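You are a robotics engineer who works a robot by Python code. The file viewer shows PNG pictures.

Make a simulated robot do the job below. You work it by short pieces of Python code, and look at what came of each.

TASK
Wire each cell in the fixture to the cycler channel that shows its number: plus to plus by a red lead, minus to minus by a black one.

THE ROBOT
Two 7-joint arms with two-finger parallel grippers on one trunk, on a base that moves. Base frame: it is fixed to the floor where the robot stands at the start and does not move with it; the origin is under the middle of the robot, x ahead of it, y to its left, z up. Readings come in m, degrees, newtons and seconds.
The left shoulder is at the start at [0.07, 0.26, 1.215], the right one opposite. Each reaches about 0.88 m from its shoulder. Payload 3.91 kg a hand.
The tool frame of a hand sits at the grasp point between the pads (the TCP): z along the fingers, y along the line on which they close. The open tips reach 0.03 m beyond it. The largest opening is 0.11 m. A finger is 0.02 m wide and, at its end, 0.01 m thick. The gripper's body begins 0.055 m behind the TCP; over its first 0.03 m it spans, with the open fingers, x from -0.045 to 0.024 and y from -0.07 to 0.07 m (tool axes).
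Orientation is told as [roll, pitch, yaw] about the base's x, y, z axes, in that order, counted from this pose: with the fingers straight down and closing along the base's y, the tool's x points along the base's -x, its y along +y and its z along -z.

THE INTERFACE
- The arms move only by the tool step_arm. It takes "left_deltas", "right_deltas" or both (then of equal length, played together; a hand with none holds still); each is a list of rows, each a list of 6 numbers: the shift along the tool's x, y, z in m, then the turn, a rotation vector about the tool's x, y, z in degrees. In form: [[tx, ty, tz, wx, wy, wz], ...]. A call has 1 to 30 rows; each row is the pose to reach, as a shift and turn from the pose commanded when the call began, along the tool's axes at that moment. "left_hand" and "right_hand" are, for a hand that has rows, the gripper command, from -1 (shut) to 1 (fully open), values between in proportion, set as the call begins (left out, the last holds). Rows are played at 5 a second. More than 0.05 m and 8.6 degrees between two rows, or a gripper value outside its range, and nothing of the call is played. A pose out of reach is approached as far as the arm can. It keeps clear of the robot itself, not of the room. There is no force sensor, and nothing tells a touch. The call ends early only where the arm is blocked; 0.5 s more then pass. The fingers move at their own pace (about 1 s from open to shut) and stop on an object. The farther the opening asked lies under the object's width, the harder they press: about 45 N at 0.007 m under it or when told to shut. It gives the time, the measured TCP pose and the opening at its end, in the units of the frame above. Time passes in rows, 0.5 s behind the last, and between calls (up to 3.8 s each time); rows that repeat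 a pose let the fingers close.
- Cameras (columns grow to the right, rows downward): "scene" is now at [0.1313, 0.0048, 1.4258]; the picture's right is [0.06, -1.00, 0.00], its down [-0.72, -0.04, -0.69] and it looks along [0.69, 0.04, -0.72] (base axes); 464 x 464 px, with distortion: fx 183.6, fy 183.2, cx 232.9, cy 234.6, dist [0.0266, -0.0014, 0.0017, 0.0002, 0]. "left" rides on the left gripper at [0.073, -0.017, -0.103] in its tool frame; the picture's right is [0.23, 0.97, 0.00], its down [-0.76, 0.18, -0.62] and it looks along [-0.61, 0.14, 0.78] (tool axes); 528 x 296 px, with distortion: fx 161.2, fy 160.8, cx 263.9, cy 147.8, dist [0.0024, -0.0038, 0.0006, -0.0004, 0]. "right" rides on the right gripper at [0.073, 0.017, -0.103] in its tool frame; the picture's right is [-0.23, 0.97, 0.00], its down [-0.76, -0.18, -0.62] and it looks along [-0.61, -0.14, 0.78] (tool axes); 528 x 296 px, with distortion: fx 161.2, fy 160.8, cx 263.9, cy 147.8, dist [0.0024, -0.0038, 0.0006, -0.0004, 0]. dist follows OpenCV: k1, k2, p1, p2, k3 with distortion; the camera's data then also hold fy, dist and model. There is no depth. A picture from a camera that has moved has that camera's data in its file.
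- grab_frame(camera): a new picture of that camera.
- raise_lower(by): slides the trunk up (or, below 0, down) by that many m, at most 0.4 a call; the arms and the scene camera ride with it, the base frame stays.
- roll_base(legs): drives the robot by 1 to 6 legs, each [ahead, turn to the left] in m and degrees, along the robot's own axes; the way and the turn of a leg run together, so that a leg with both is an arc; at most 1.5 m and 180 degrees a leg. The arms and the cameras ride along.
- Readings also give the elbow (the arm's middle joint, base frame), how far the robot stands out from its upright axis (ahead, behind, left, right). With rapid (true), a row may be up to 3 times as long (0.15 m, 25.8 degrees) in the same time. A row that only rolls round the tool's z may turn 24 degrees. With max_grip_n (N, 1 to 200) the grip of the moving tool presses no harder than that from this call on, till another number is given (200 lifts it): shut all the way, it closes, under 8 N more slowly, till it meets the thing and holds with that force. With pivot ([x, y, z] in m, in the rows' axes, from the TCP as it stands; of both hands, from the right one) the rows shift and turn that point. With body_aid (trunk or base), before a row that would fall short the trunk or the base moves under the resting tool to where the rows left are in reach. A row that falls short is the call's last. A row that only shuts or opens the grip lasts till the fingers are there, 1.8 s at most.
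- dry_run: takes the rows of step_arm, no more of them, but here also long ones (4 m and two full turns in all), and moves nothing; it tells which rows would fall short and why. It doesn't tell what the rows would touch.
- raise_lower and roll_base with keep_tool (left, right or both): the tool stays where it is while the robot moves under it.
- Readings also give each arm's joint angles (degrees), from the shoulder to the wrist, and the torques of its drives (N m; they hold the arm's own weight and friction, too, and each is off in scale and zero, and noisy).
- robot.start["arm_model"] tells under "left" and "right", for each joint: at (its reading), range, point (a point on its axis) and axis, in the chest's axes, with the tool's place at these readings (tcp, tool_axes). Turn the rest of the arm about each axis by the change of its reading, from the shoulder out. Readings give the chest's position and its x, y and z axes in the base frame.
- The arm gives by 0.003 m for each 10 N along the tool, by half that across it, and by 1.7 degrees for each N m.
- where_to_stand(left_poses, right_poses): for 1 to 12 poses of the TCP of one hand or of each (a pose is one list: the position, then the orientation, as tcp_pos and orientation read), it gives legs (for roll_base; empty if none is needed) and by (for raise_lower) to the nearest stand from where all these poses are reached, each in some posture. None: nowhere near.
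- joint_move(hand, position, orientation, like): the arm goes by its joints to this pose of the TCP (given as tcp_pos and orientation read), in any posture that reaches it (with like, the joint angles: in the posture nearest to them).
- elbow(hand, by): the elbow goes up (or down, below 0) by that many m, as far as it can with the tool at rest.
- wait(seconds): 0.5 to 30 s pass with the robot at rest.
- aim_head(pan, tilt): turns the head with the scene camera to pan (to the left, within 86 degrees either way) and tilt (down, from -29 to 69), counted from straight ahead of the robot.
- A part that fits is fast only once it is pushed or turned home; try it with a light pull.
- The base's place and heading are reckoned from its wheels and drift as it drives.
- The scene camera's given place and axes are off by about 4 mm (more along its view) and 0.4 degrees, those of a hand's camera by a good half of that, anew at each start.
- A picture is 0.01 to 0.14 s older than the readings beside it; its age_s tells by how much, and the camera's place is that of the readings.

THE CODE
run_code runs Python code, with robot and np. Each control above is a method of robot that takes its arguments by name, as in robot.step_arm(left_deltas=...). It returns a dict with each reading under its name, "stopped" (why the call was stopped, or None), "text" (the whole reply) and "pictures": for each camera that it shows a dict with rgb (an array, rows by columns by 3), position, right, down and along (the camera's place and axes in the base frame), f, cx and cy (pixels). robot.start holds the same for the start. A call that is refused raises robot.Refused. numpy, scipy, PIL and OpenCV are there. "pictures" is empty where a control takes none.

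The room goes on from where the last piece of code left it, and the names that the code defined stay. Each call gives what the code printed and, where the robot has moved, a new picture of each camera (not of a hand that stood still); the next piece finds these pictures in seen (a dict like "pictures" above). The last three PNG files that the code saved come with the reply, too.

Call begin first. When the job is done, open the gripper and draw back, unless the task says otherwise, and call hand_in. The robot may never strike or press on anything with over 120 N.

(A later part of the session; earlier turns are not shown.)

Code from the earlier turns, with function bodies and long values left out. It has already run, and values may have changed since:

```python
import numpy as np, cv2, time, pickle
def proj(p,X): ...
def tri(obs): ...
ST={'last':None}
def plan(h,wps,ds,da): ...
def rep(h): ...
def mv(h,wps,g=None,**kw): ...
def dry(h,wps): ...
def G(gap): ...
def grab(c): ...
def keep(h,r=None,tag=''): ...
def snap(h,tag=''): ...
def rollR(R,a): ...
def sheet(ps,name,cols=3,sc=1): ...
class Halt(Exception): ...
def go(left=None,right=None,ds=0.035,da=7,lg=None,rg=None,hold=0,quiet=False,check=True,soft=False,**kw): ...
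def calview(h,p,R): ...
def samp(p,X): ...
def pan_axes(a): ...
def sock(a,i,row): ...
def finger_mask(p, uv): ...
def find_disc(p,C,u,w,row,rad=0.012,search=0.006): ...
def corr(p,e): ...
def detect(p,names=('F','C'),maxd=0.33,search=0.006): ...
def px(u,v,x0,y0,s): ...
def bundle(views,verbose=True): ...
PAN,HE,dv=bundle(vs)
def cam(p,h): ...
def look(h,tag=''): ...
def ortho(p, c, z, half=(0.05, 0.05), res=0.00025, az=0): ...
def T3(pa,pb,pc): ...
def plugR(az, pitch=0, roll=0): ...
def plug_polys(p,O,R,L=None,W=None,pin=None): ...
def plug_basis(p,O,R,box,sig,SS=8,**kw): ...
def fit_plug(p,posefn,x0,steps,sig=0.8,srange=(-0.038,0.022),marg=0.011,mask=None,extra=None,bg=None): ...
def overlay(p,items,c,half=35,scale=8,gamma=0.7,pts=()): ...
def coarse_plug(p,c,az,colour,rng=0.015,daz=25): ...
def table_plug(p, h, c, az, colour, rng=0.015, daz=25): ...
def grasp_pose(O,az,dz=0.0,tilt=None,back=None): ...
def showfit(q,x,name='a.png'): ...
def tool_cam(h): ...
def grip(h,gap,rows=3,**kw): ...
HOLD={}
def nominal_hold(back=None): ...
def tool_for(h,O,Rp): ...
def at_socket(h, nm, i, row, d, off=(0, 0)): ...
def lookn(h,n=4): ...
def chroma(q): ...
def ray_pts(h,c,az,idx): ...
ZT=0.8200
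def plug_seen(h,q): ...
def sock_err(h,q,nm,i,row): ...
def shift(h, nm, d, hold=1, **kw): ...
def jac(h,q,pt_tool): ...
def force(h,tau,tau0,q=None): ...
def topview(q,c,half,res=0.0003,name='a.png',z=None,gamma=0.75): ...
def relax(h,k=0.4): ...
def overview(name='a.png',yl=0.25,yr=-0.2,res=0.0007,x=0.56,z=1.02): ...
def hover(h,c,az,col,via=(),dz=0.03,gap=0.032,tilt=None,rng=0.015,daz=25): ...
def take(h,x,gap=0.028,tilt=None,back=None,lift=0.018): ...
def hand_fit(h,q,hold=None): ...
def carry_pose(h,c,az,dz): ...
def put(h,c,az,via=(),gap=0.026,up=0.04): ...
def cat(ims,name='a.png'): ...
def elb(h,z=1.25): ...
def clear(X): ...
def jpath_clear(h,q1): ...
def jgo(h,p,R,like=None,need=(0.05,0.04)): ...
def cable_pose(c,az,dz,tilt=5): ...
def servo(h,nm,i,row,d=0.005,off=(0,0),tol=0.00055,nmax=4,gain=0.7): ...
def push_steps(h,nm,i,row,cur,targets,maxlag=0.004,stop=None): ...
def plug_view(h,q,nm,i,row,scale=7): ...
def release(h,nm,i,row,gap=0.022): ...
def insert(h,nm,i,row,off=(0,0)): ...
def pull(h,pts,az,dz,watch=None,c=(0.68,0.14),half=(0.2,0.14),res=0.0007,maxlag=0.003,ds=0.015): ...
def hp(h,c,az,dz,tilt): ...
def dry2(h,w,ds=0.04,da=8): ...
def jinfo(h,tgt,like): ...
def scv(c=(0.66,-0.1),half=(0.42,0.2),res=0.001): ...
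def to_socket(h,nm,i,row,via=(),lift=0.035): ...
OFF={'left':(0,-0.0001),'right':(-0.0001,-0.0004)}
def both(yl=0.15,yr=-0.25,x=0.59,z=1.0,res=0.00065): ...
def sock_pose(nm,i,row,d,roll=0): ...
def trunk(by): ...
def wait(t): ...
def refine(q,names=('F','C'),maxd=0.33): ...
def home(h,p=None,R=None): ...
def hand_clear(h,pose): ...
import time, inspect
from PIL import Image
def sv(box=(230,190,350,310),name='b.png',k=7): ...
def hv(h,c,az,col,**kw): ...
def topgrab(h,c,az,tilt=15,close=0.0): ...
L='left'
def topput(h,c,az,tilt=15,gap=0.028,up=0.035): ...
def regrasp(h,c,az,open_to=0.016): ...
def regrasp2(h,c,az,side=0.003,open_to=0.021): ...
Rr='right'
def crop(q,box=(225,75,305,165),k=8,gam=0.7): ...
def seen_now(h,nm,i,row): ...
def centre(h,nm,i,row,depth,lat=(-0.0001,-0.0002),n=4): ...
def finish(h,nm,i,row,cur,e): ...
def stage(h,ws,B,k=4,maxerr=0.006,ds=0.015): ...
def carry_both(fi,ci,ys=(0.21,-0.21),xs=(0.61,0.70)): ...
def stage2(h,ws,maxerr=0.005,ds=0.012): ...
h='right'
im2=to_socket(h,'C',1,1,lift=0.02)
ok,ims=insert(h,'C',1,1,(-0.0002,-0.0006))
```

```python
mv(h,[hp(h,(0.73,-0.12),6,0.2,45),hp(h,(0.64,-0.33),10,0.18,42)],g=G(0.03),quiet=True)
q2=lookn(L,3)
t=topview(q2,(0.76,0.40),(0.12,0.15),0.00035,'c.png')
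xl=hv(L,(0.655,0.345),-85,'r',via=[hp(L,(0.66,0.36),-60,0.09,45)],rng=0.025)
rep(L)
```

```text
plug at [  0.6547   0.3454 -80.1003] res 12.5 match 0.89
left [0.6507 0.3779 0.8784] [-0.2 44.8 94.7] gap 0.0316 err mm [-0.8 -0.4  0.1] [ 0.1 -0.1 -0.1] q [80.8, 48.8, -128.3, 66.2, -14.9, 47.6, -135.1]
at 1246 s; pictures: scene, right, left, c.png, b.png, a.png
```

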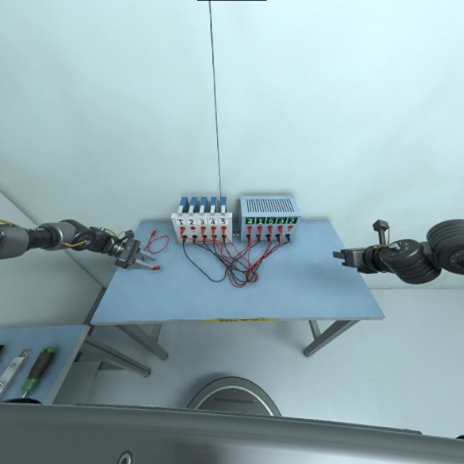

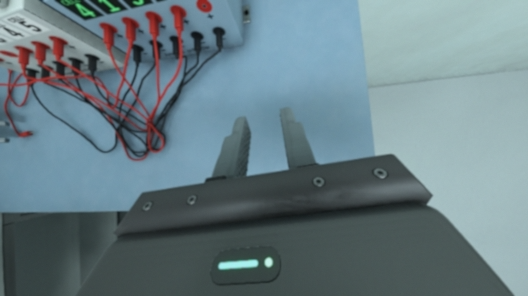

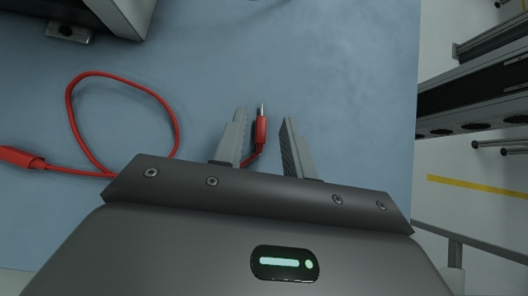

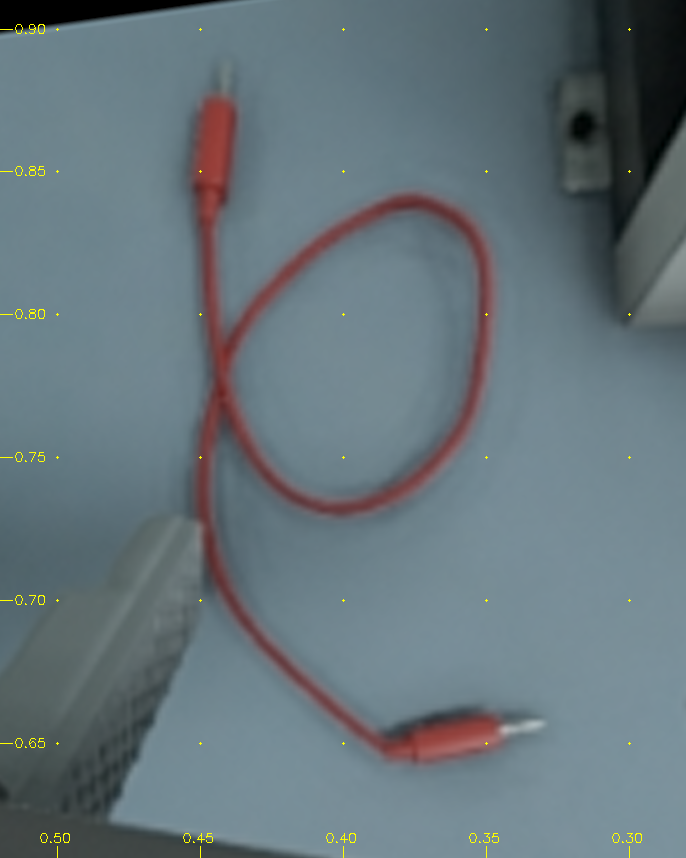

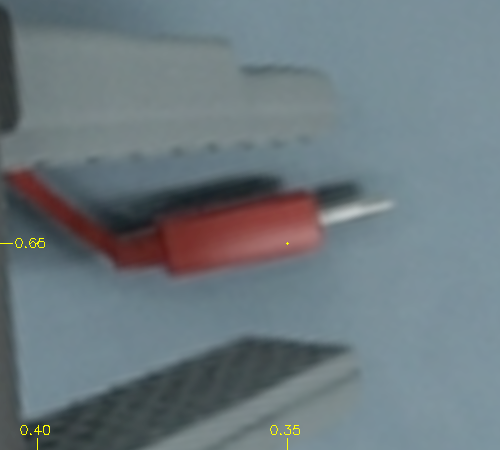

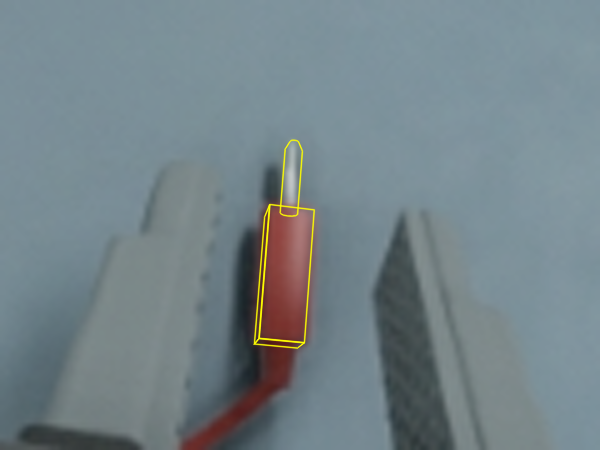

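```python
im,q=take(L,xl)
g=ST['last']['left_finger_gap']; assert 0.009<g<0.0125
ws=[[hp(L,(0.66,0.35),-75,0.12,45),hp(L,(0.67,0.36),-65,0.28,55)],[hp(L,(0.66,0.35),-60,0.42,68)],[hp(L,(0.64,0.33),-60,0.50,72)]]
print(dry(L,sum(ws,[])))
ims=stage(L,ws,(60,170,200,300),k=3,ds=0.018)
trunk(1.415-ST['last']['chest position'][2])
ims.append(sv((80,190,220,320),None,3))
Image.fromarray(np.hstack(ims)).save('a.png'); rep(L)
```

```text
gap 0.0106 0.0106 touch mm 0.4 1.8 in hand (along, left) mm [ 2.5 -0.3] res 11.2
every row is in reach
err [ 1.5  0.8 -0.3] gap 0.0105
err [0.3 0.7 0.1] gap 0.0105
err [ 0.1  1.2 -1.6] gap 0.0105
trunk [0.0899, -0.0002, 1.4128] None
left [0.618  0.3678 1.4487] [ -0.3  72.1 119.8] gap 0.0105 err mm [0. 0. 0.] [0. 0. 0.] q [122.7, 79.8, -104.5, 106.5, -30.4, 36.6, -90.5]
at 1262 s; pictures: scene, right, left, a.png
```

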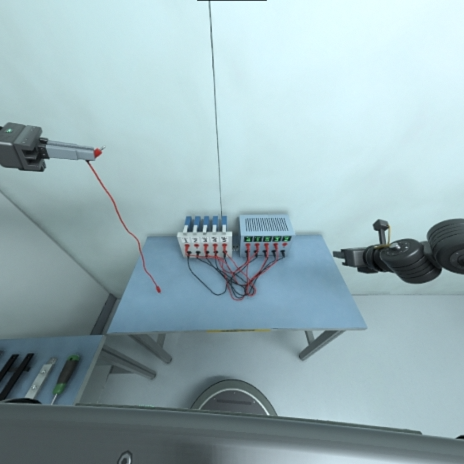

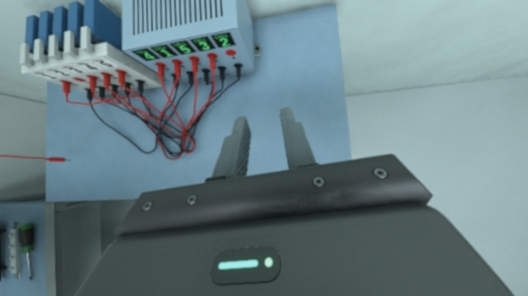

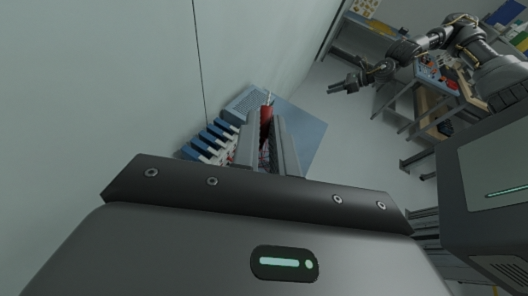

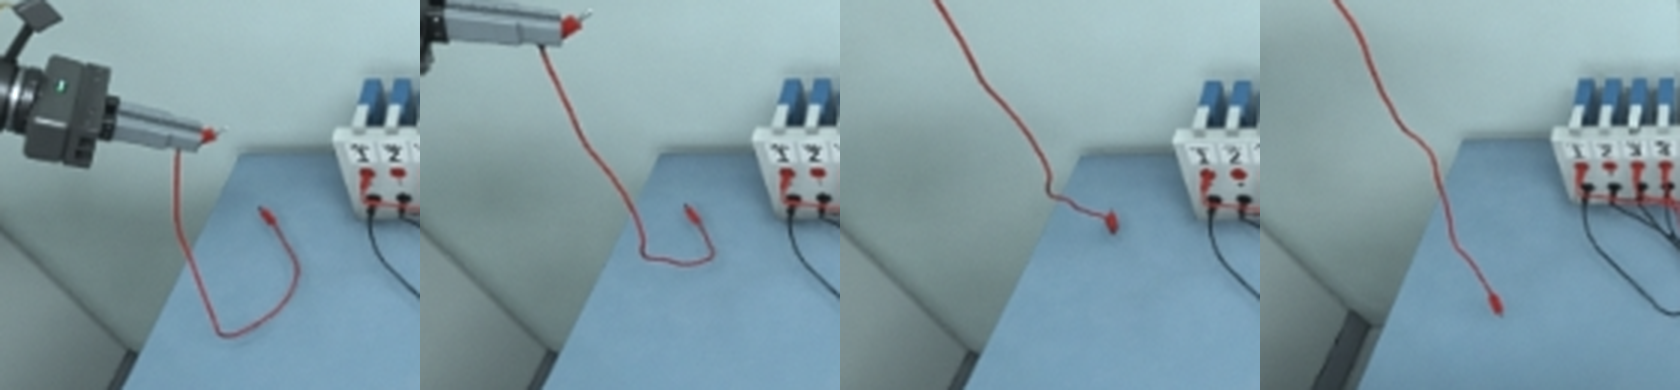

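```python
w=[hp(L,(0.57,0.22),-68,0.635,72),hp(L,(0.535,0.02),-80,0.635,72),hp(L,(0.55,-0.12),-88,0.635,72),hp(L,(0.585,-0.195),-90,0.635,72)]
print(dry(L,w))
mv(L,w,ds=0.009,da=2,hold=2)
wait(8)
s=grab('scene'); qr=look('right')
a=np.array(Image.fromarray(s['rgb'][260:330,245:315]).resize((560,560),Image.LANCZOS))
b=np.array(Image.fromarray(qr['rgb'][110:250,110:250]).resize((560,560),Image.LANCZOS))
Image.fromarray(np.hstack([a,b])).save('a.png')
```

```text
every row is in reach
left [ 0.5848 -0.1537  1.4643] [ 1.  72.1 91.1] gap 0.0105 err mm [ 0.6 -1.5 -0. ] [-0.1  0.3  0.1] q [112.0, 14.9, -97.7, 99.2, -9.6, 11.6, -71.5]
at 1290 s; pictures: scene, left, a.png
```

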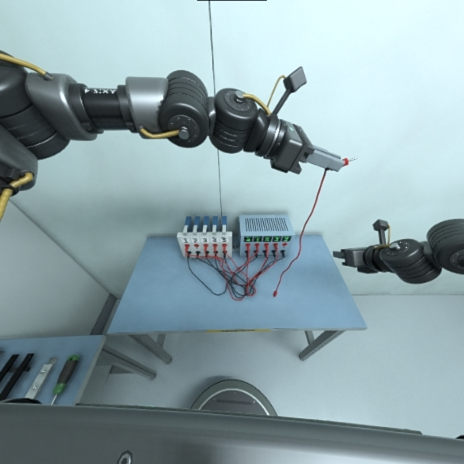

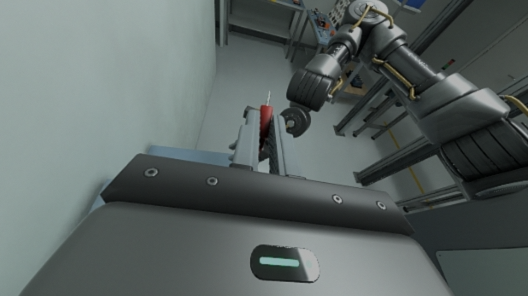

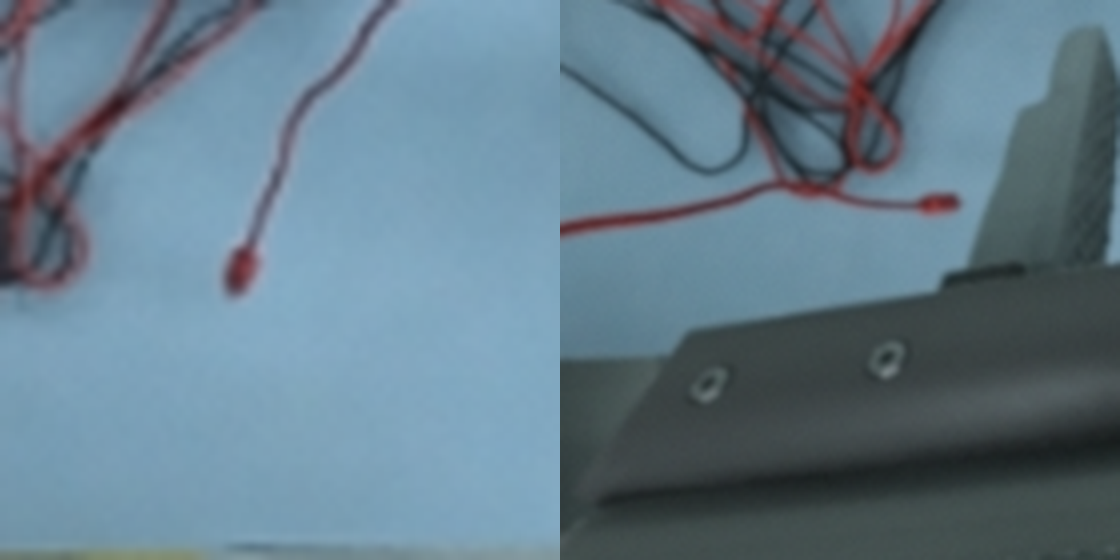

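```python
X,res=tri([(s,px(236,288,245,260,8)),(qr,px(955-560,203,110,110,4))]); print(X,res)
drop=X[2]-0.017-ZT; print('tip above bench',drop)
assert 0.015<drop<0.12
z0=0.635-drop
x0=0.585+(0.625-X[0]); y0=-0.195+(-0.17-X[1])
w2=[hp(L,(x0,y0),-90,z0+0.02,72),hp(L,(x0,y0),-90,z0+0.001,72),hp(L,(x0-0.03,y0-0.003),-90,z0-0.018,72),hp(L,(x0-0.06,y0-0.006),-90,z0-0.05,72),hp(L,(x0-0.075,y0),-90,z0-0.085,70)]
w3=[hp(L,(0.535,-0.06),-85,z0-0.17,64),hp(L,(0.54,0.09),-70,0.27,52)]
print(dry(L,w2+w3))
B=(170,250,320,340)
mv(L,w2[:1],ds=0.006,hold=8,quiet=True)
mv(L,w2[1:],ds=0.008,da=2,hold=1,quiet=True); ims=[sv(B,None,4)]
mv(L,w3,ds=0.015,hold=1,quiet=True); ims.append(sv(B,None,4))
trunk(1.285-ST['last']['chest position'][2])
mv(L,[hp(L,(0.58,0.19),-45,0.08,45)],ds=0.015,hold=1)
Image.fromarray(np.hstack(ims)).save('b.png')
im=scv((0.64,0.03),(0.36,0.2),0.0008); Image.fromarray(np.asarray(im)).save('a.png')
```

```text
[ 0.5817 -0.1501  0.887 ] [0.46, 0.7]
tip above bench 0.05000477254209379
every row is in reach
trunk [0.0913, -0.0002, 1.2884] None
left [0.5532 0.2148 0.9278] [ -0.2  44.7 135. ] gap 0.0105 err mm [-0.7 -0.2 -0.5] [0.3 0.1 0.1] q [79.3, 56.6, -121.5, 125.2, -6.7, -30.9, -98.9]
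at 1310 s; pictures: scene, right, left, b.png, a.png
```

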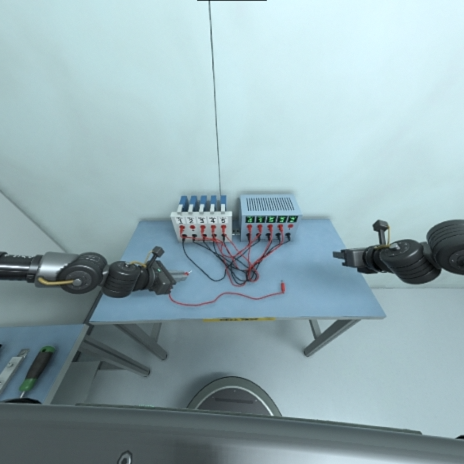

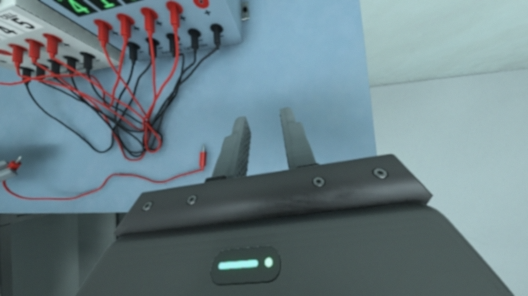

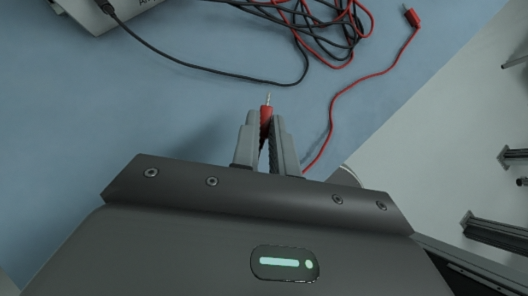

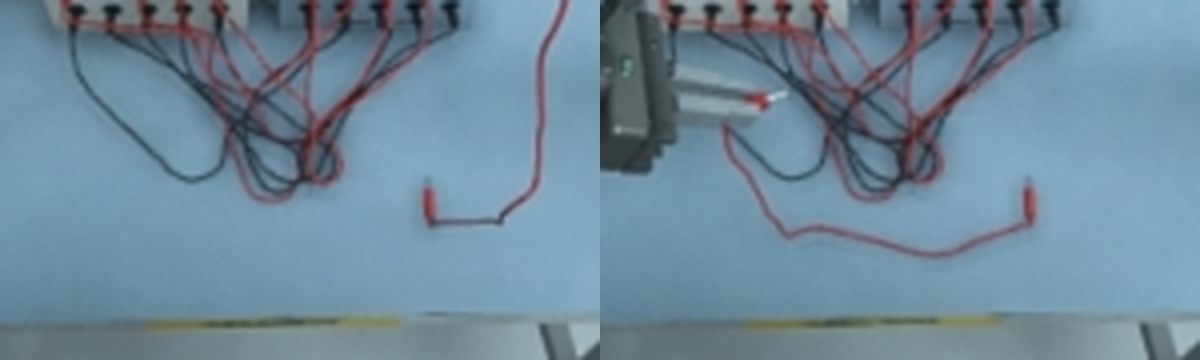

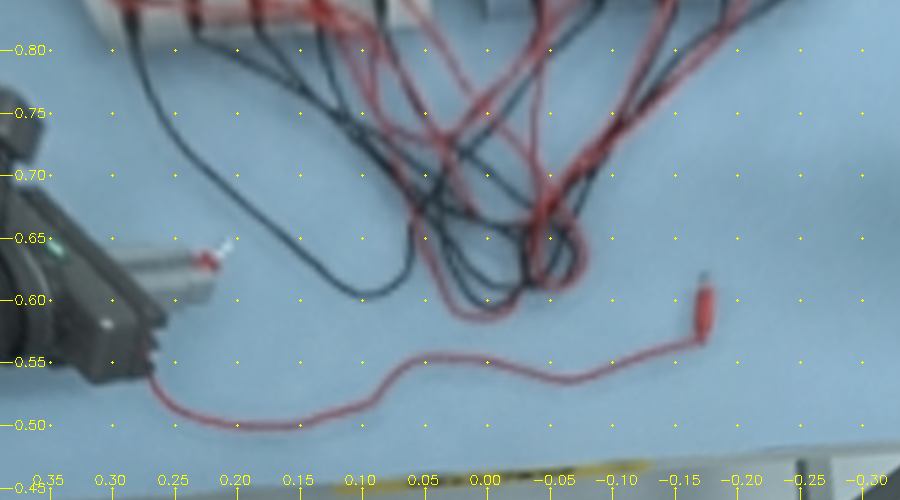

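```python
ql=lookn(L,3); d,e,iml=hand_fit(L,ql); print((np.array(d)*1e3).round(1),e,HOLD[L][0])
Image.fromarray(iml).save('c.png')
x=hv(h,(0.608,-0.174),0,'r',via=[hp(h,(0.63,-0.24),10,0.09,45)],rng=0.03)
rep(h)
```

```text
[-0.2  0.3] 13.682129071231223 [ 0.0091 -0.0008  0.042 ]
plug at [ 0.6029 -0.1743 -3.8798] res 6.7 match 0.84
right [ 0.5713 -0.1746  0.8808] [   0.4   44.9 -179.7] gap 0.0314 err mm [-1.8 -0.4  1.5] [-0.2  0.1  0. ] q [81.7, 13.5, -130.6, 118.3, -73.4, -69.7, 24.2]
at 1312 s; pictures: scene, right, c.png, b.png, a.png
```

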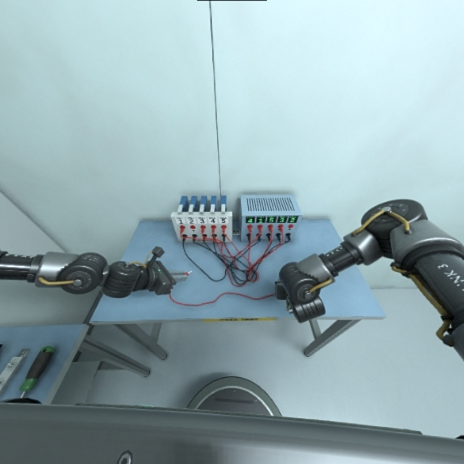

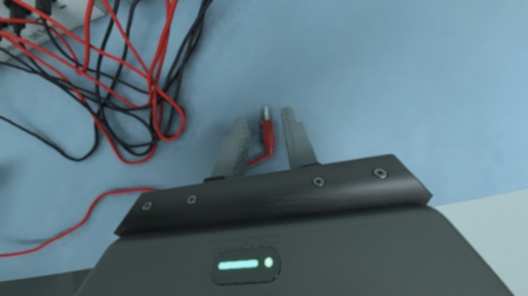

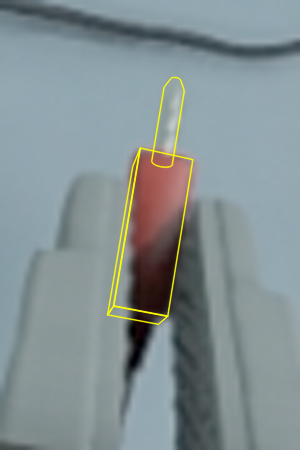

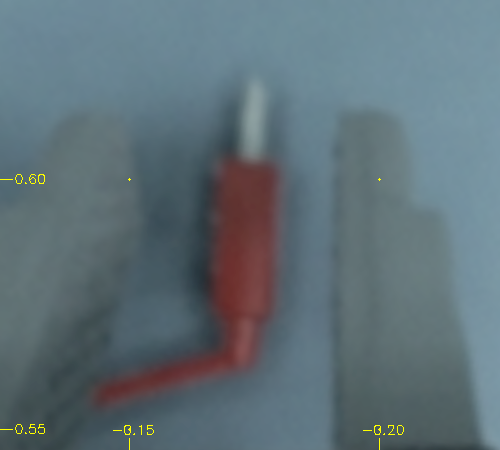

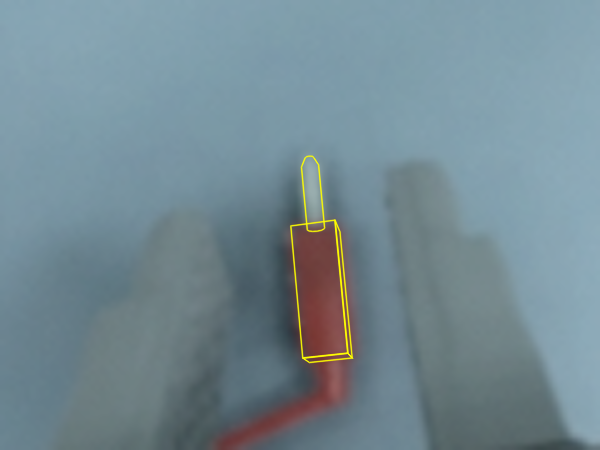

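```python
im,q=take(h,x)
g=ST['last']['right_finger_gap']; assert 0.009<g<0.0125
mv(Rr,[hp(Rr,(0.61,-0.178),18,0.025,45),hp(Rr,(0.63,-0.185),32,0.05,45)],hold=1)
print(ST['last']['right_elbow'])
pl,Rl=at_socket(L,'F',1,1,0.055); pr,Rq=at_socket(Rr,'C',4,1,0.055)
wl=[hp(L,(0.61,0.20),-30,0.12,45),hp(L,(0.66,0.205),-15,0.20,45),hp(L,(0.70,0.21),2,0.21,45),(pl+[0,0,0.035],Rl)]
wr=[hp(Rr,(0.64,-0.19),28,0.12,45),hp(Rr,(0.68,-0.205),20,0.20,45),hp(Rr,(0.725,-0.22),6,0.21,45),(pr+[0,0.005,0.035],Rq)]
go(left=wl,right=wr,ds=0.015,hold=1)
print(ST['last']['left_elbow'],ST['last']['right_elbow'],ST['last']['chest position'])
ql=look(L)
Image.fromarray(np.clip(ql['rgb'][0:200,130:430].astype(float)*1.3,0,255).astype('uint8')).resize((1200,800),Image.LANCZOS).save('b.png')
cat([im])
```

```text
gap 0.0109 0.0109 touch mm 1.2 1.2 in hand (along, left) mm [ 0.2 -0.3] res 4.2
right [ 0.6012 -0.2031  0.8972] [  -0.3   44.9 -148. ] gap 0.0109 err mm [-0.3  0.3 -1.1] [0.1 0.2 0.2] q [88.7, 40.0, -143.2, 117.2, 10.1, -40.0, -82.5]
[0.4591, -0.4909, 1.2536]
left [0.6954 0.2068 0.9837] [  -0.5   44.6 -176.2] gap 0.0105 err mm [-0.4 -1.2  1.4] [ 0.3  0.4 -0.1] q [98.5, 24.8, -124.8, 109.9, -54.3, -47.3, -5.8]
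right [ 0.7293 -0.2235  0.9817] [   0.    44.9 -175.6] gap 0.0109 err mm [-1.   0.4 -0.8] [-0.   0.1  0.2] q [95.3, 33.2, -121.2, 104.4, -37.7, -42.0, -34.8]
[0.5117, 0.3946, 1.3184] [0.4894, -0.4465, 1.2994] [0.0893, -0.0003, 1.2859]
at 1323 s; pictures: scene, right, left, b.png, a.png
```

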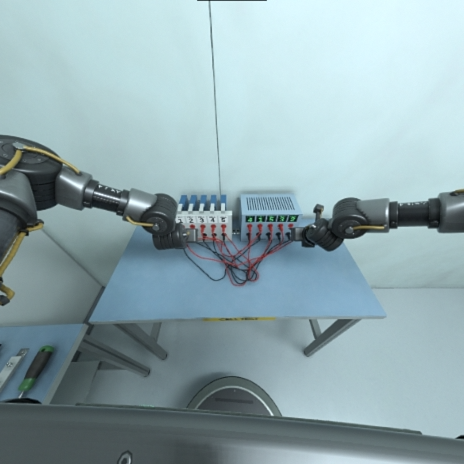

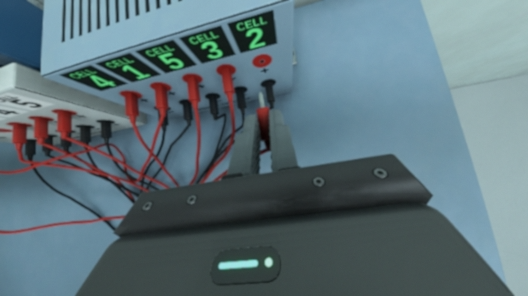

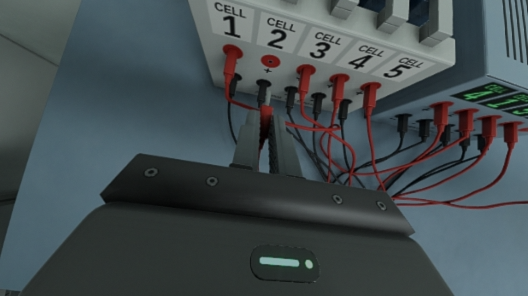

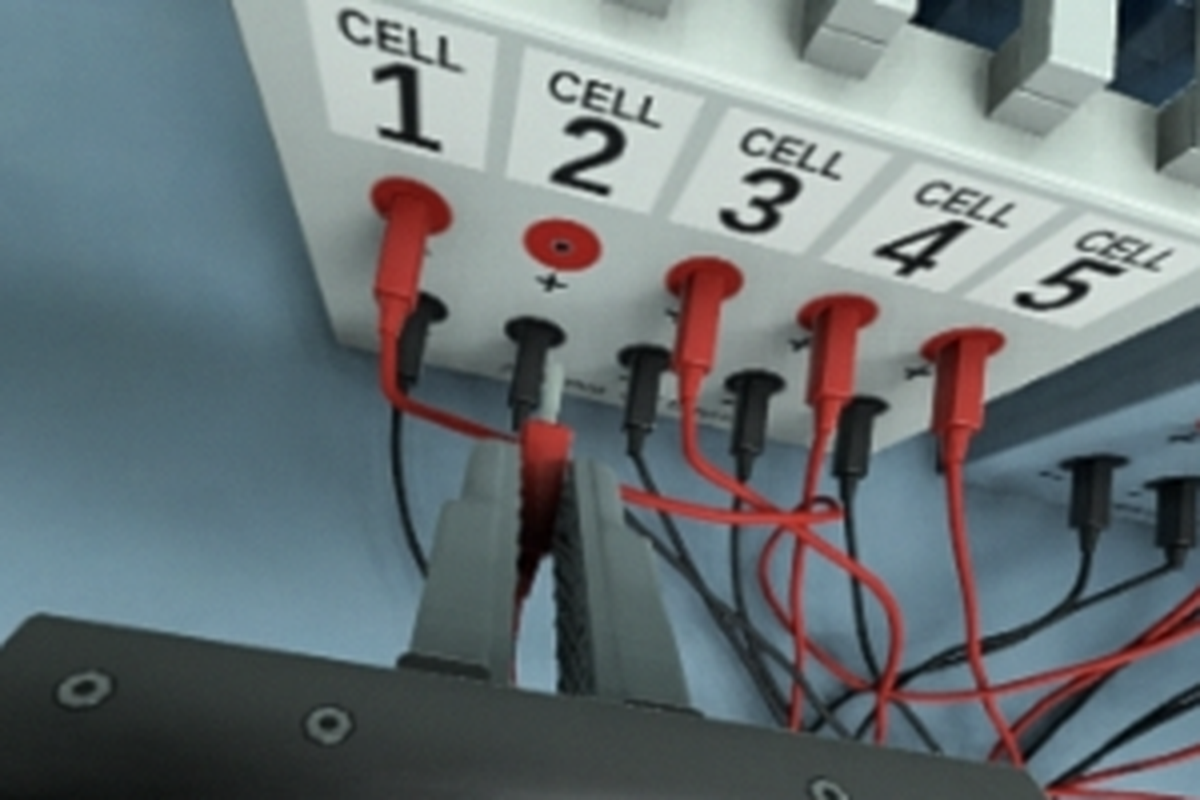

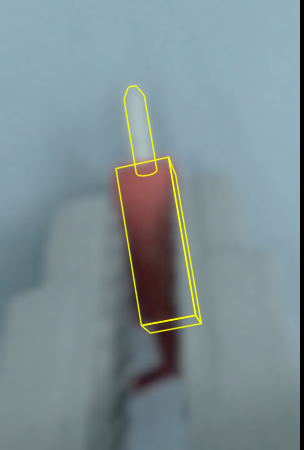

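```python
from scipy.optimize import least_squares
from scipy.ndimage import map_coordinates, gaussian_filter
from scipy.spatial.transform import Rotation as Rot
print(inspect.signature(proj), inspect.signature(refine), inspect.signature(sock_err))
print([np.round(v,3) for v in pan_axes(PAN['F'])])
def pert(q,x):
    R=Rot.from_rotvec(x[3:6]).as_matrix(); q2=dict(q)
    q2['position']=np.array(q['position'])+x[:3]
    for k in ['right','down','along']: q2[k]=R@np.array(q[k])
    return q2
RAD={1:0.012,0:0.010}
def rim_pts(q,nm,free,rad,srch):
    n,u,w=pan_axes(PAN[nm]); rgb=q['rgb'].astype(float)
    lum=gaussian_filter(rgb[...,1],0.4)
    out=[]
    for i in range(5):
        for row in (0,1):
            c=sock(PAN[nm],i,row)
            if np.linalg.norm(c-q['position'])>0.27: continue
            ths=np.radians(np.arange(0,360,12) if (i,row) in free else np.arange(-6,187,12))
            for th in ths:
                dv=u*np.cos(th)+w*np.sin(th); tv=-u*np.sin(th)+w*np.cos(th)
                P=np.array(proj(q,np.array([c+dv*rad[row],c+dv*rad[row]+tv*0.0005,c])))
                t=P[1]-P[0]; nn=np.array([t[1],-t[0]]); nn/=np.linalg.norm(nn)
                if nn@(P[0]-P[2])<0: nn=-nn
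                if not(6<P[0][0]<521 and 6<P[0][1]<289): continue
                s=np.arange(-srch,srch+0.01,0.2); pts=P[0]+s[:,None]*nn
                v=map_coordinates(lum,[pts[:,1],pts[:,0]],order=3,prefilter=False)
                g=np.gradient(v); k=np.argmax(g)
                if k<3 or k>len(s)-4 or v[-1]-v[0]<25: continue
                gg=np.clip(g-0.5*g[k],0,None); m=np.abs(s-s[k])<1.6
                s0=(gg[m]*s[m]).sum()/gg[m].sum()
                out.append((c,dv,row,P[0]+s0*nn,nn,i))
    return out
def refine2(q0,nm,free,verbose=False):
    q,det=refine(q0,maxd=0.28)
    x=np.zeros(8); rad=dict(RAD); qq=q
    for srch in (3.0,2.4,2.4):
        E=rim_pts(qq,nm,free,rad,srch)
        C=np.array([e[0] for e in E]); D=np.array([e[1] for e in E]); row=np.array([e[2] for e in E]); U=np.array([e[3] for e in E]); N=np.array([e[4] for e in E])
        def f(x):
            r=np.where(row==1,RAD[1]+x[7],RAD[0]+x[6])
            P=np.array(proj(pert(q,x),C+D*r[:,None]))
            return np.r_[((P-U)*N).sum(1)/0.2,x[:3]/0.003,x[3:6]/0.005,x[6:]/0.003]
        x=least_squares(f,x,loss='soft_l1',x_scale=1e-3).x
        qq=pert(q,x); rad={0:RAD[0]+x[6],1:RAD[1]+x[7]}
    res=f(x)[:len(E)]*0.2
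    if verbose: print(len(E),'pts, med res px %.2f'%np.median(np.abs(res)),'rad',round(rad[0]*1e3,2),round(rad[1]*1e3,2),'dx',(x[:3]*1e3).round(1),np.degrees(x[3:6]).round(2))
    return qq,E,rad
ims=[]
for hh,nm,i in [(L,'F',1),(Rr,'C',4)]:
    q0=lookn(hh,3)
    q1,det=refine(q0,maxd=0.28); print(hh,'old',(sock_err(hh,q1,nm,i,1)[0]*1e3).round(2),len(det))
    qq,E,rad=refine2(q0,nm,[(i,1)],True); print(hh,'new',(sock_err(hh,qq,nm,i,1)[0]*1e3).round(2))
    im=np.array(Image.fromarray(q0['rgb'].astype('uint8')[20:150,100:420]).resize((1280,520),Image.BICUBIC))
    for e in E: cv2.circle(im,(int((e[3][0]-100+.5)*4),int((e[3][1]-20+.5)*4)),1,(255,255,0),-1)
    ims.append(im)
Image.fromarray(np.vstack(ims)).save('a.png')
```

```text
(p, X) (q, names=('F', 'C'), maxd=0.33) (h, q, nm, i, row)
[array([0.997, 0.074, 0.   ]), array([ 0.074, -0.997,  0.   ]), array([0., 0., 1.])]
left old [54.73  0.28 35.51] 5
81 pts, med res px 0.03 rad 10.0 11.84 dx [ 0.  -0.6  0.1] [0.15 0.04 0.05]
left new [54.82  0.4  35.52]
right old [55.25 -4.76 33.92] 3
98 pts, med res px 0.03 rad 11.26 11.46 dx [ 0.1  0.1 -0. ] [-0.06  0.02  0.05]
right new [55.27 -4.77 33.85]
at 1323 s; pictures: a.png
```

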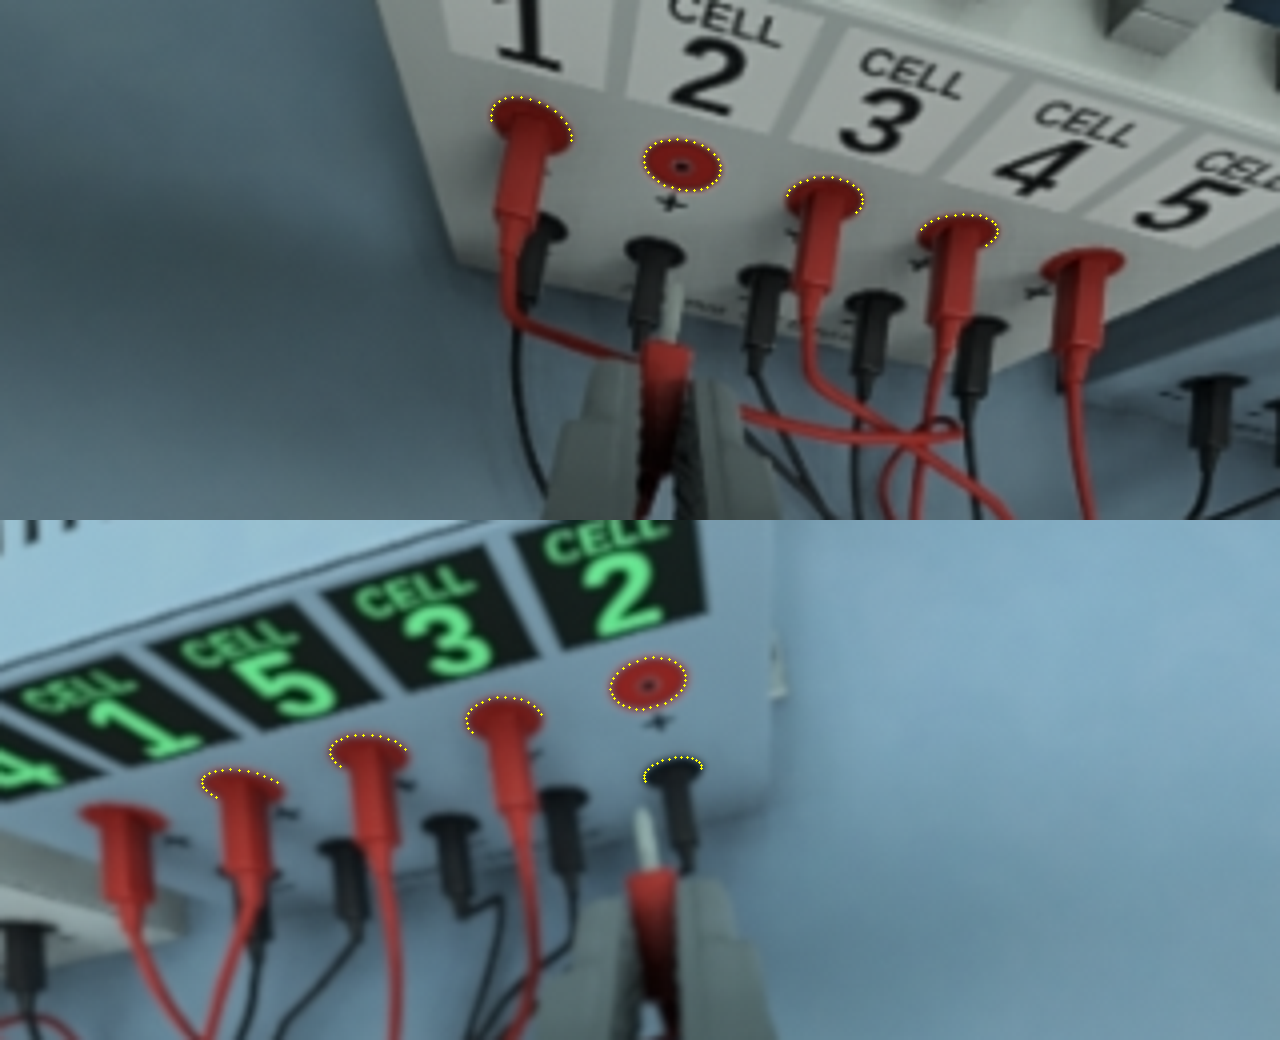

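```python
if 'refine_old' not in globals(): refine_old=refine
RAD={1:0.0117,0:0.0115}
CUR={'nm':'F','free':[]}
def refine2(q0,nm,free,verbose=False):
    q,det=refine_old(q0,maxd=0.28)
    x=np.zeros(8); rad=dict(RAD); qq=q
    for srch in (3.0,2.4,2.4):
        E=rim_pts(qq,nm,free,rad,srch)
        if len(E)<20: return q,[],rad
        C=np.array([e[0] for e in E]); D=np.array([e[1] for e in E]); row=np.array([e[2] for e in E]); U=np.array([e[3] for e in E]); N=np.array([e[4] for e in E])
        def f(x):
            r=np.where(row==1,RAD[1]+x[7],RAD[0]+x[6])
            P=np.array(proj(pert(q,x),C+D*r[:,None]))
            return np.r_[((P-U)*N).sum(1)/0.15,x[:3]/0.003,x[3:6]/0.005,x[6:]/0.0005]
        x=least_squares(f,x,loss='cauchy',x_scale=1e-3).x
        qq=pert(q,x); rad={0:RAD[0]+x[6],1:RAD[1]+x[7]}
    res=f(x)[:len(E)]*0.15
    if verbose: print(len(E),'pts, med res px %.2f'%np.median(np.abs(res)),'rad',round(rad[0]*1e3,2),round(rad[1]*1e3,2),'dx',(x[:3]*1e3).round(1),np.degrees(x[3:6]).round(2))
    return qq,E,rad
im2=to_socket(L,'F',1,1,lift=0.025)
for k in range(2):
    q0=look(L)
    q1,det=refine_old(q0,maxd=0.28); print('old',(sock_err(L,q1,'F',1,1)[0]*1e3).round(2),len(det))
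    qq,E,rad=refine2(q0,'F',[(1,1)],True); print('new',(sock_err(L,qq,'F',1,1)[0]*1e3).round(2))
cat([im2])
```

```text
left [0.7422 0.2116 0.9466] [  -0.5   44.6 -176.4] gap 0.0105 err mm [-0.4  0.1 -0.7] [ 0.3  0.4 -0.3] q [91.9, 25.2, -123.2, 96.8, -42.7, -44.6, -21.9]
in hand now [1.3 0.5]
old [ 7.93  0.03 -0.91] 4
163 pts, med res px 0.05 rad 11.82 11.87 dx [-0.2 -0.  -0.2] [ 0.02 -0.07 -0.01]
new [ 7.94 -0.01 -1.06]
old [ 7.92  0.03 -0.92] 4
164 pts, med res px 0.05 rad 11.83 11.86 dx [-0.2  0.  -0.3] [ 0.02 -0.08 -0.02]
new [ 7.93 -0.   -1.08]
at 1325 s; pictures: scene, left, a.png
```

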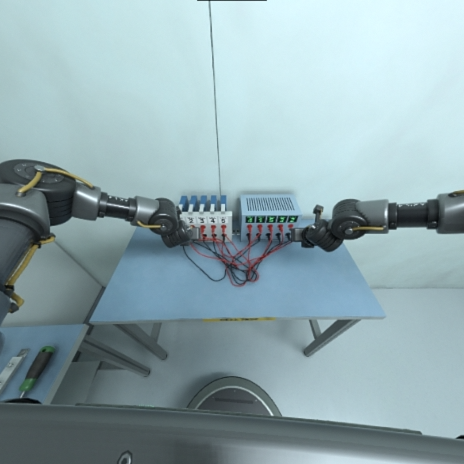

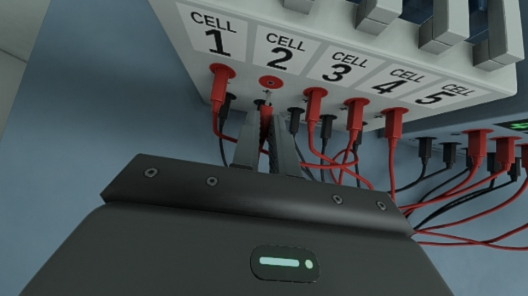

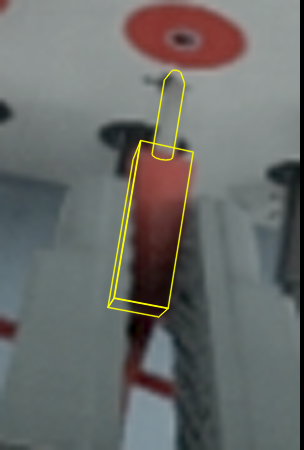

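```python
def refine(q,names=('F','C'),maxd=0.33):
    qq,E,rad=refine2(q,CUR['nm'],CUR['free'])
    return qq,sorted(set((e[5],e[2]) for e in E))
CUR.update(nm='F',free=[(1,1)])
ok,ims=insert(L,'F',1,1,(0.0001,-0.0003)); print(ok); cat(ims)
```

```text
gap,right,up mm [ 7.92 -0.   -1.1 ] ang [ 0.2 -0.3] discs 10
  gap,right,up mm [ 5.91 -0.02 -1.13] ang [ 0.2 -0.4] discs 10
  gap,right,up mm [ 5.71  0.33 -0.42] ang [ 0.2 -0.4] discs 10
  cmd -2.0 seen [-1.5  0.6 -0. ] lag 0.5 [ 0.2 -0.3] 10
  cmd -5.0 seen [-4.4  0.1 -0.5] lag 0.6 [ 0.1 -0.4] 10
  cmd -8.0 seen [-5.7  0.1 -0.5] lag 2.3 [ 0.1 -0.7] 9
  cmd -14.0 seen [-11.5   0.1  -0.5] lag 2.5 [-0.  -0.8] 9
  cmd -19.0 seen [-13.2   0.1  -0.5] lag 5.8 [ 0.1 -0.9] 9
  cmd -21.5 seen [-17.    0.1  -0.6] lag 4.5 [ 0.1 -0.8] 9
  cmd -23.0 seen [-17.6   0.2  -0.7] lag 5.4 [ 0.  -0.8] 9
  cmd -24.5 seen [-17.6   0.2  -0.7] lag 6.9 [ 0.1 -0.9] 9
  cmd -15.4 seen [-17.6   0.2  -0.6] lag -2.2 [-0.  -0.4] 9
  cmd -17.9 seen [-17.6   0.2  -0.7] lag 0.3 [-0.  -0.5] 9
seated F 1 1
True
at 1335 s; pictures: scene, left, a.png
```

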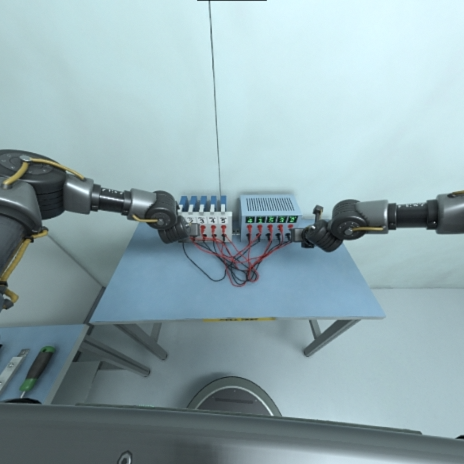

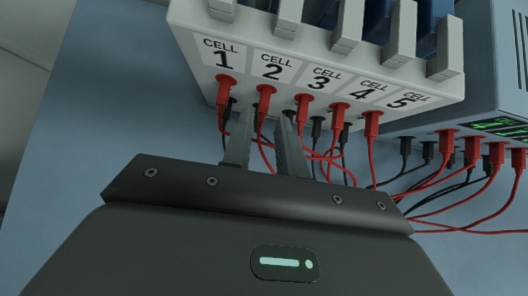

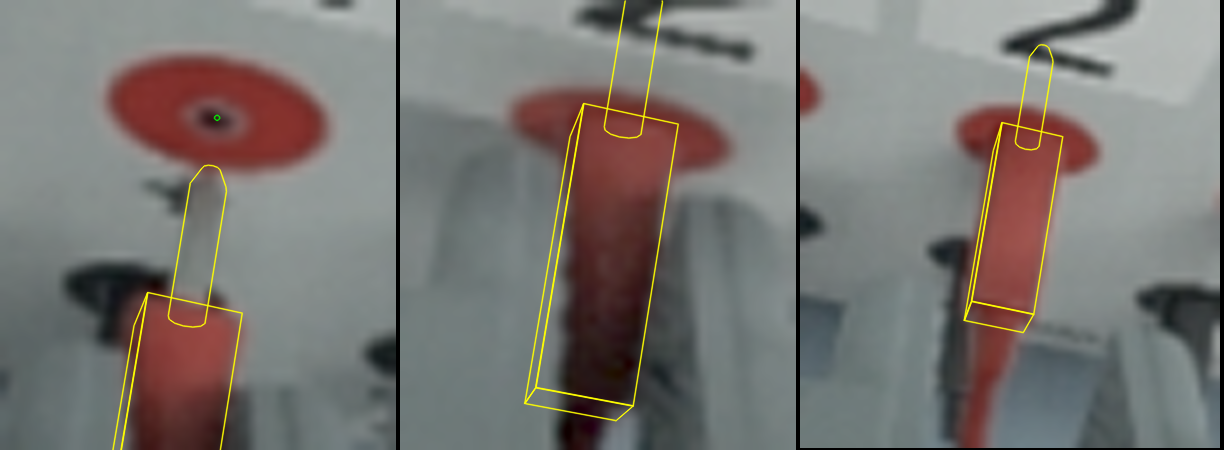

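```python
mv(L,[hp(L,(0.71,0.22),0,0.2,45),hp(L,(0.66,0.30),-10,0.2,40)],g=G(0.06),quiet=True)
CUR.update(nm='C',free=[(4,1)])
im2=to_socket(Rr,'C',4,1,lift=0.02)
cat([im2])
sv((160,185,330,315),'b.png',5);
```

```text
right [ 0.7775 -0.226   0.9449] [   0.    44.9 -175.7] gap 0.0109 err mm [ 0.4 -0.5 -2.6] [-0.   0.1  0.1] q [90.5, 29.4, -123.1, 90.3, -28.4, -35.9, -42.9]
in hand now [ 1.4 -0.7]
at 1338 s; pictures: scene, right, left, a.png, b.png
```

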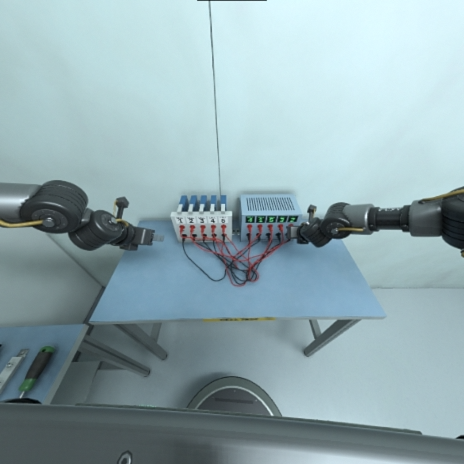

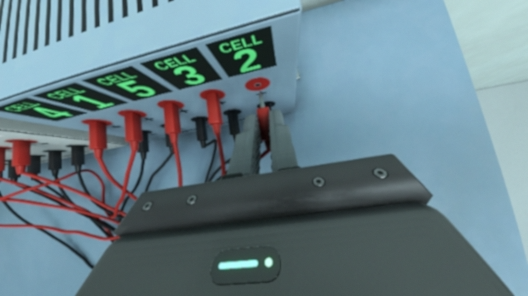

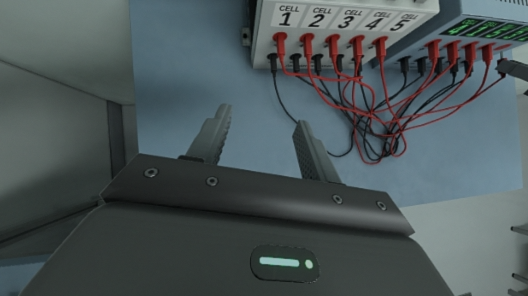

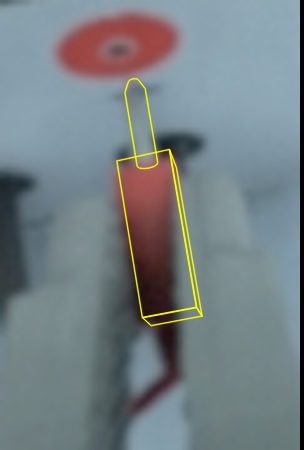

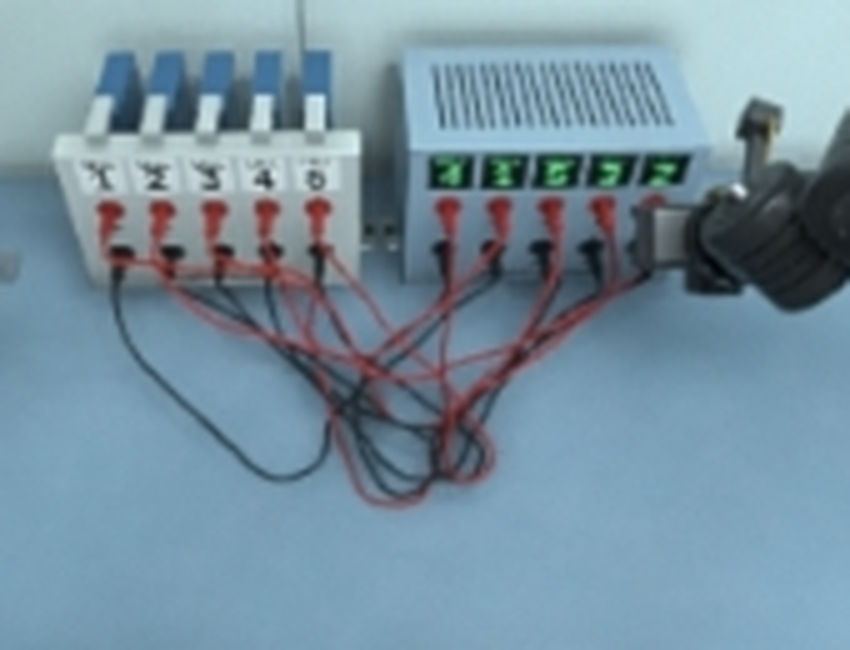

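```python
ok,ims=insert(Rr,'C',4,1,(-0.0001,-0.0005)); print(ok); cat(ims)
```

```text
gap,right,up mm [ 7.07  0.85 -3.05] ang [-0.  -0.1] discs 9
  gap,right,up mm [ 6.69 -0.18 -0.99] ang [-0.1 -0.2] discs 9
  gap,right,up mm [ 5.53 -0.16 -1.02] ang [-0.1 -0.1] discs 9
  cmd -2.0 seen [-2.2 -0.7 -0.7] lag -0.2 [-0.1 -0.1] 9
  cmd -5.0 seen [-4.6 -0.2 -1.3] lag 0.4 [-0.1 -0.2] 8
  cmd -8.0 seen [-6.3 -0.2 -1.1] lag 1.7 [-0.1 -0.3] 8
  cmd -14.0 seen [-11.6  -0.2  -1. ] lag 2.4 [-0.1 -0.5] 8
  cmd -19.0 seen [-13.4  -0.1  -1. ] lag 5.6 [-0.2 -0.8] 8
  cmd -21.5 seen [-17.   -0.2  -1.1] lag 4.5 [-0.2 -0.7] 8
  cmd -23.0 seen [-17.5  -0.1  -0.9] lag 5.5 [-0.2 -0.6] 9
  cmd -24.5 seen [-17.5  -0.1  -0.8] lag 7.0 [-0.2 -0.8] 9
  cmd -15.3 seen [-17.5  -0.1  -1. ] lag -2.2 [-0.1 -0.4] 8
  cmd -17.8 seen [-17.5  -0.1  -1. ] lag 0.3 [-0.1 -0.3] 8
seated C 4 1
True
at 1349 s; pictures: scene, right, a.png
```

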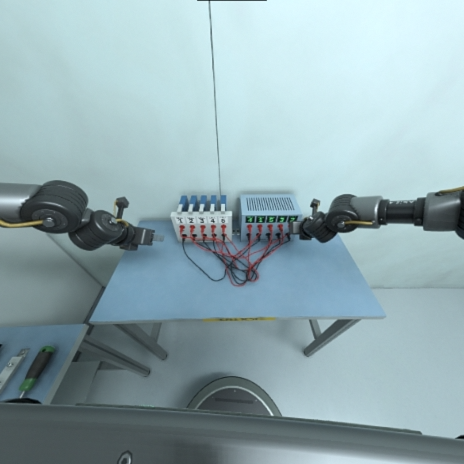

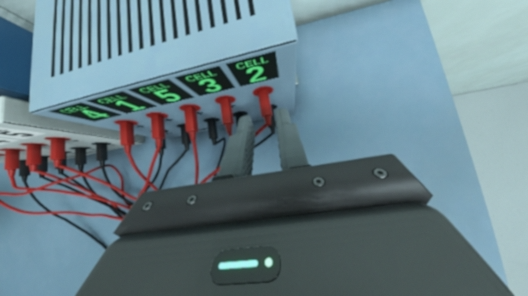

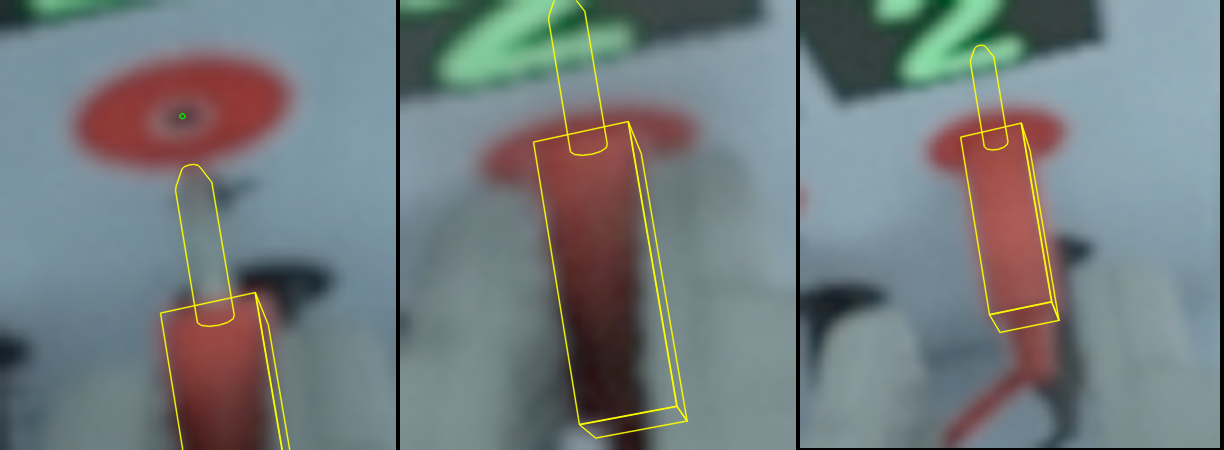

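```python
def panel_check(hh,nm,name):
    q0=lookn(hh,4)
    qq,E,rad=refine2(q0,nm,[],True)
    n,u,w=pan_axes(PAN[nm])
    allp=[]
    segs=[]
    for i in range(5):
        for row in (0,1):
            c=sock(PAN[nm],i,row)
            b=[c-n*d+u*a*0.0055+w*0.0055 for d,a in [(0,-1),(0,1),(0.030,1),(0.030,-1)]]
            P=np.array(proj(qq,np.array(b))); segs.append(P); allp.append(P)
    A=np.vstack(allp); x0,y0=(A.min(0)-14).astype(int).clip(0); x1,y1=(A.max(0)+22).astype(int); y0=max(y0-25,0)
    k=7
    a=np.clip((q0['rgb'][y0:y1,x0:x1].astype(float)/255)**0.65*255,0,255).astype('uint8')
    im=np.array(Image.fromarray(a).resize((a.shape[1]*k,a.shape[0]*k),Image.BICUBIC))
    for P in segs:
        Q=((P-[x0,y0]+0.5)*k).astype(np.int32); cv2.polylines(im,[Q],True,(255,255,0),1,cv2.LINE_AA)
    Image.fromarray(im).save(name)
mv(Rr,[hp(Rr,(0.75,-0.22),4,0.16,45),hp(Rr,(0.725,-0.135),4,0.15,48)],g=G(0.11),hold=2,quiet=True)
mv(L,[hp(L,(0.70,0.17),4,0.155,48)],g=G(0.11),hold=2,quiet=True)
panel_check(Rr,'C','a.png'); panel_check(L,'F','b.png')
```

```text
68 pts, med res px 0.04 rad 11.5 11.55 dx [ 0.3  0.3 -0.3] [ 0.    0.05 -0.08]
34 pts, med res px 0.03 rad 11.5 11.89 dx [ 0.2 -0.1 -0.3] [ 0.11  0.01 -0.07]
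at 1352 s; pictures: scene, right, left, a.png, b.png
```

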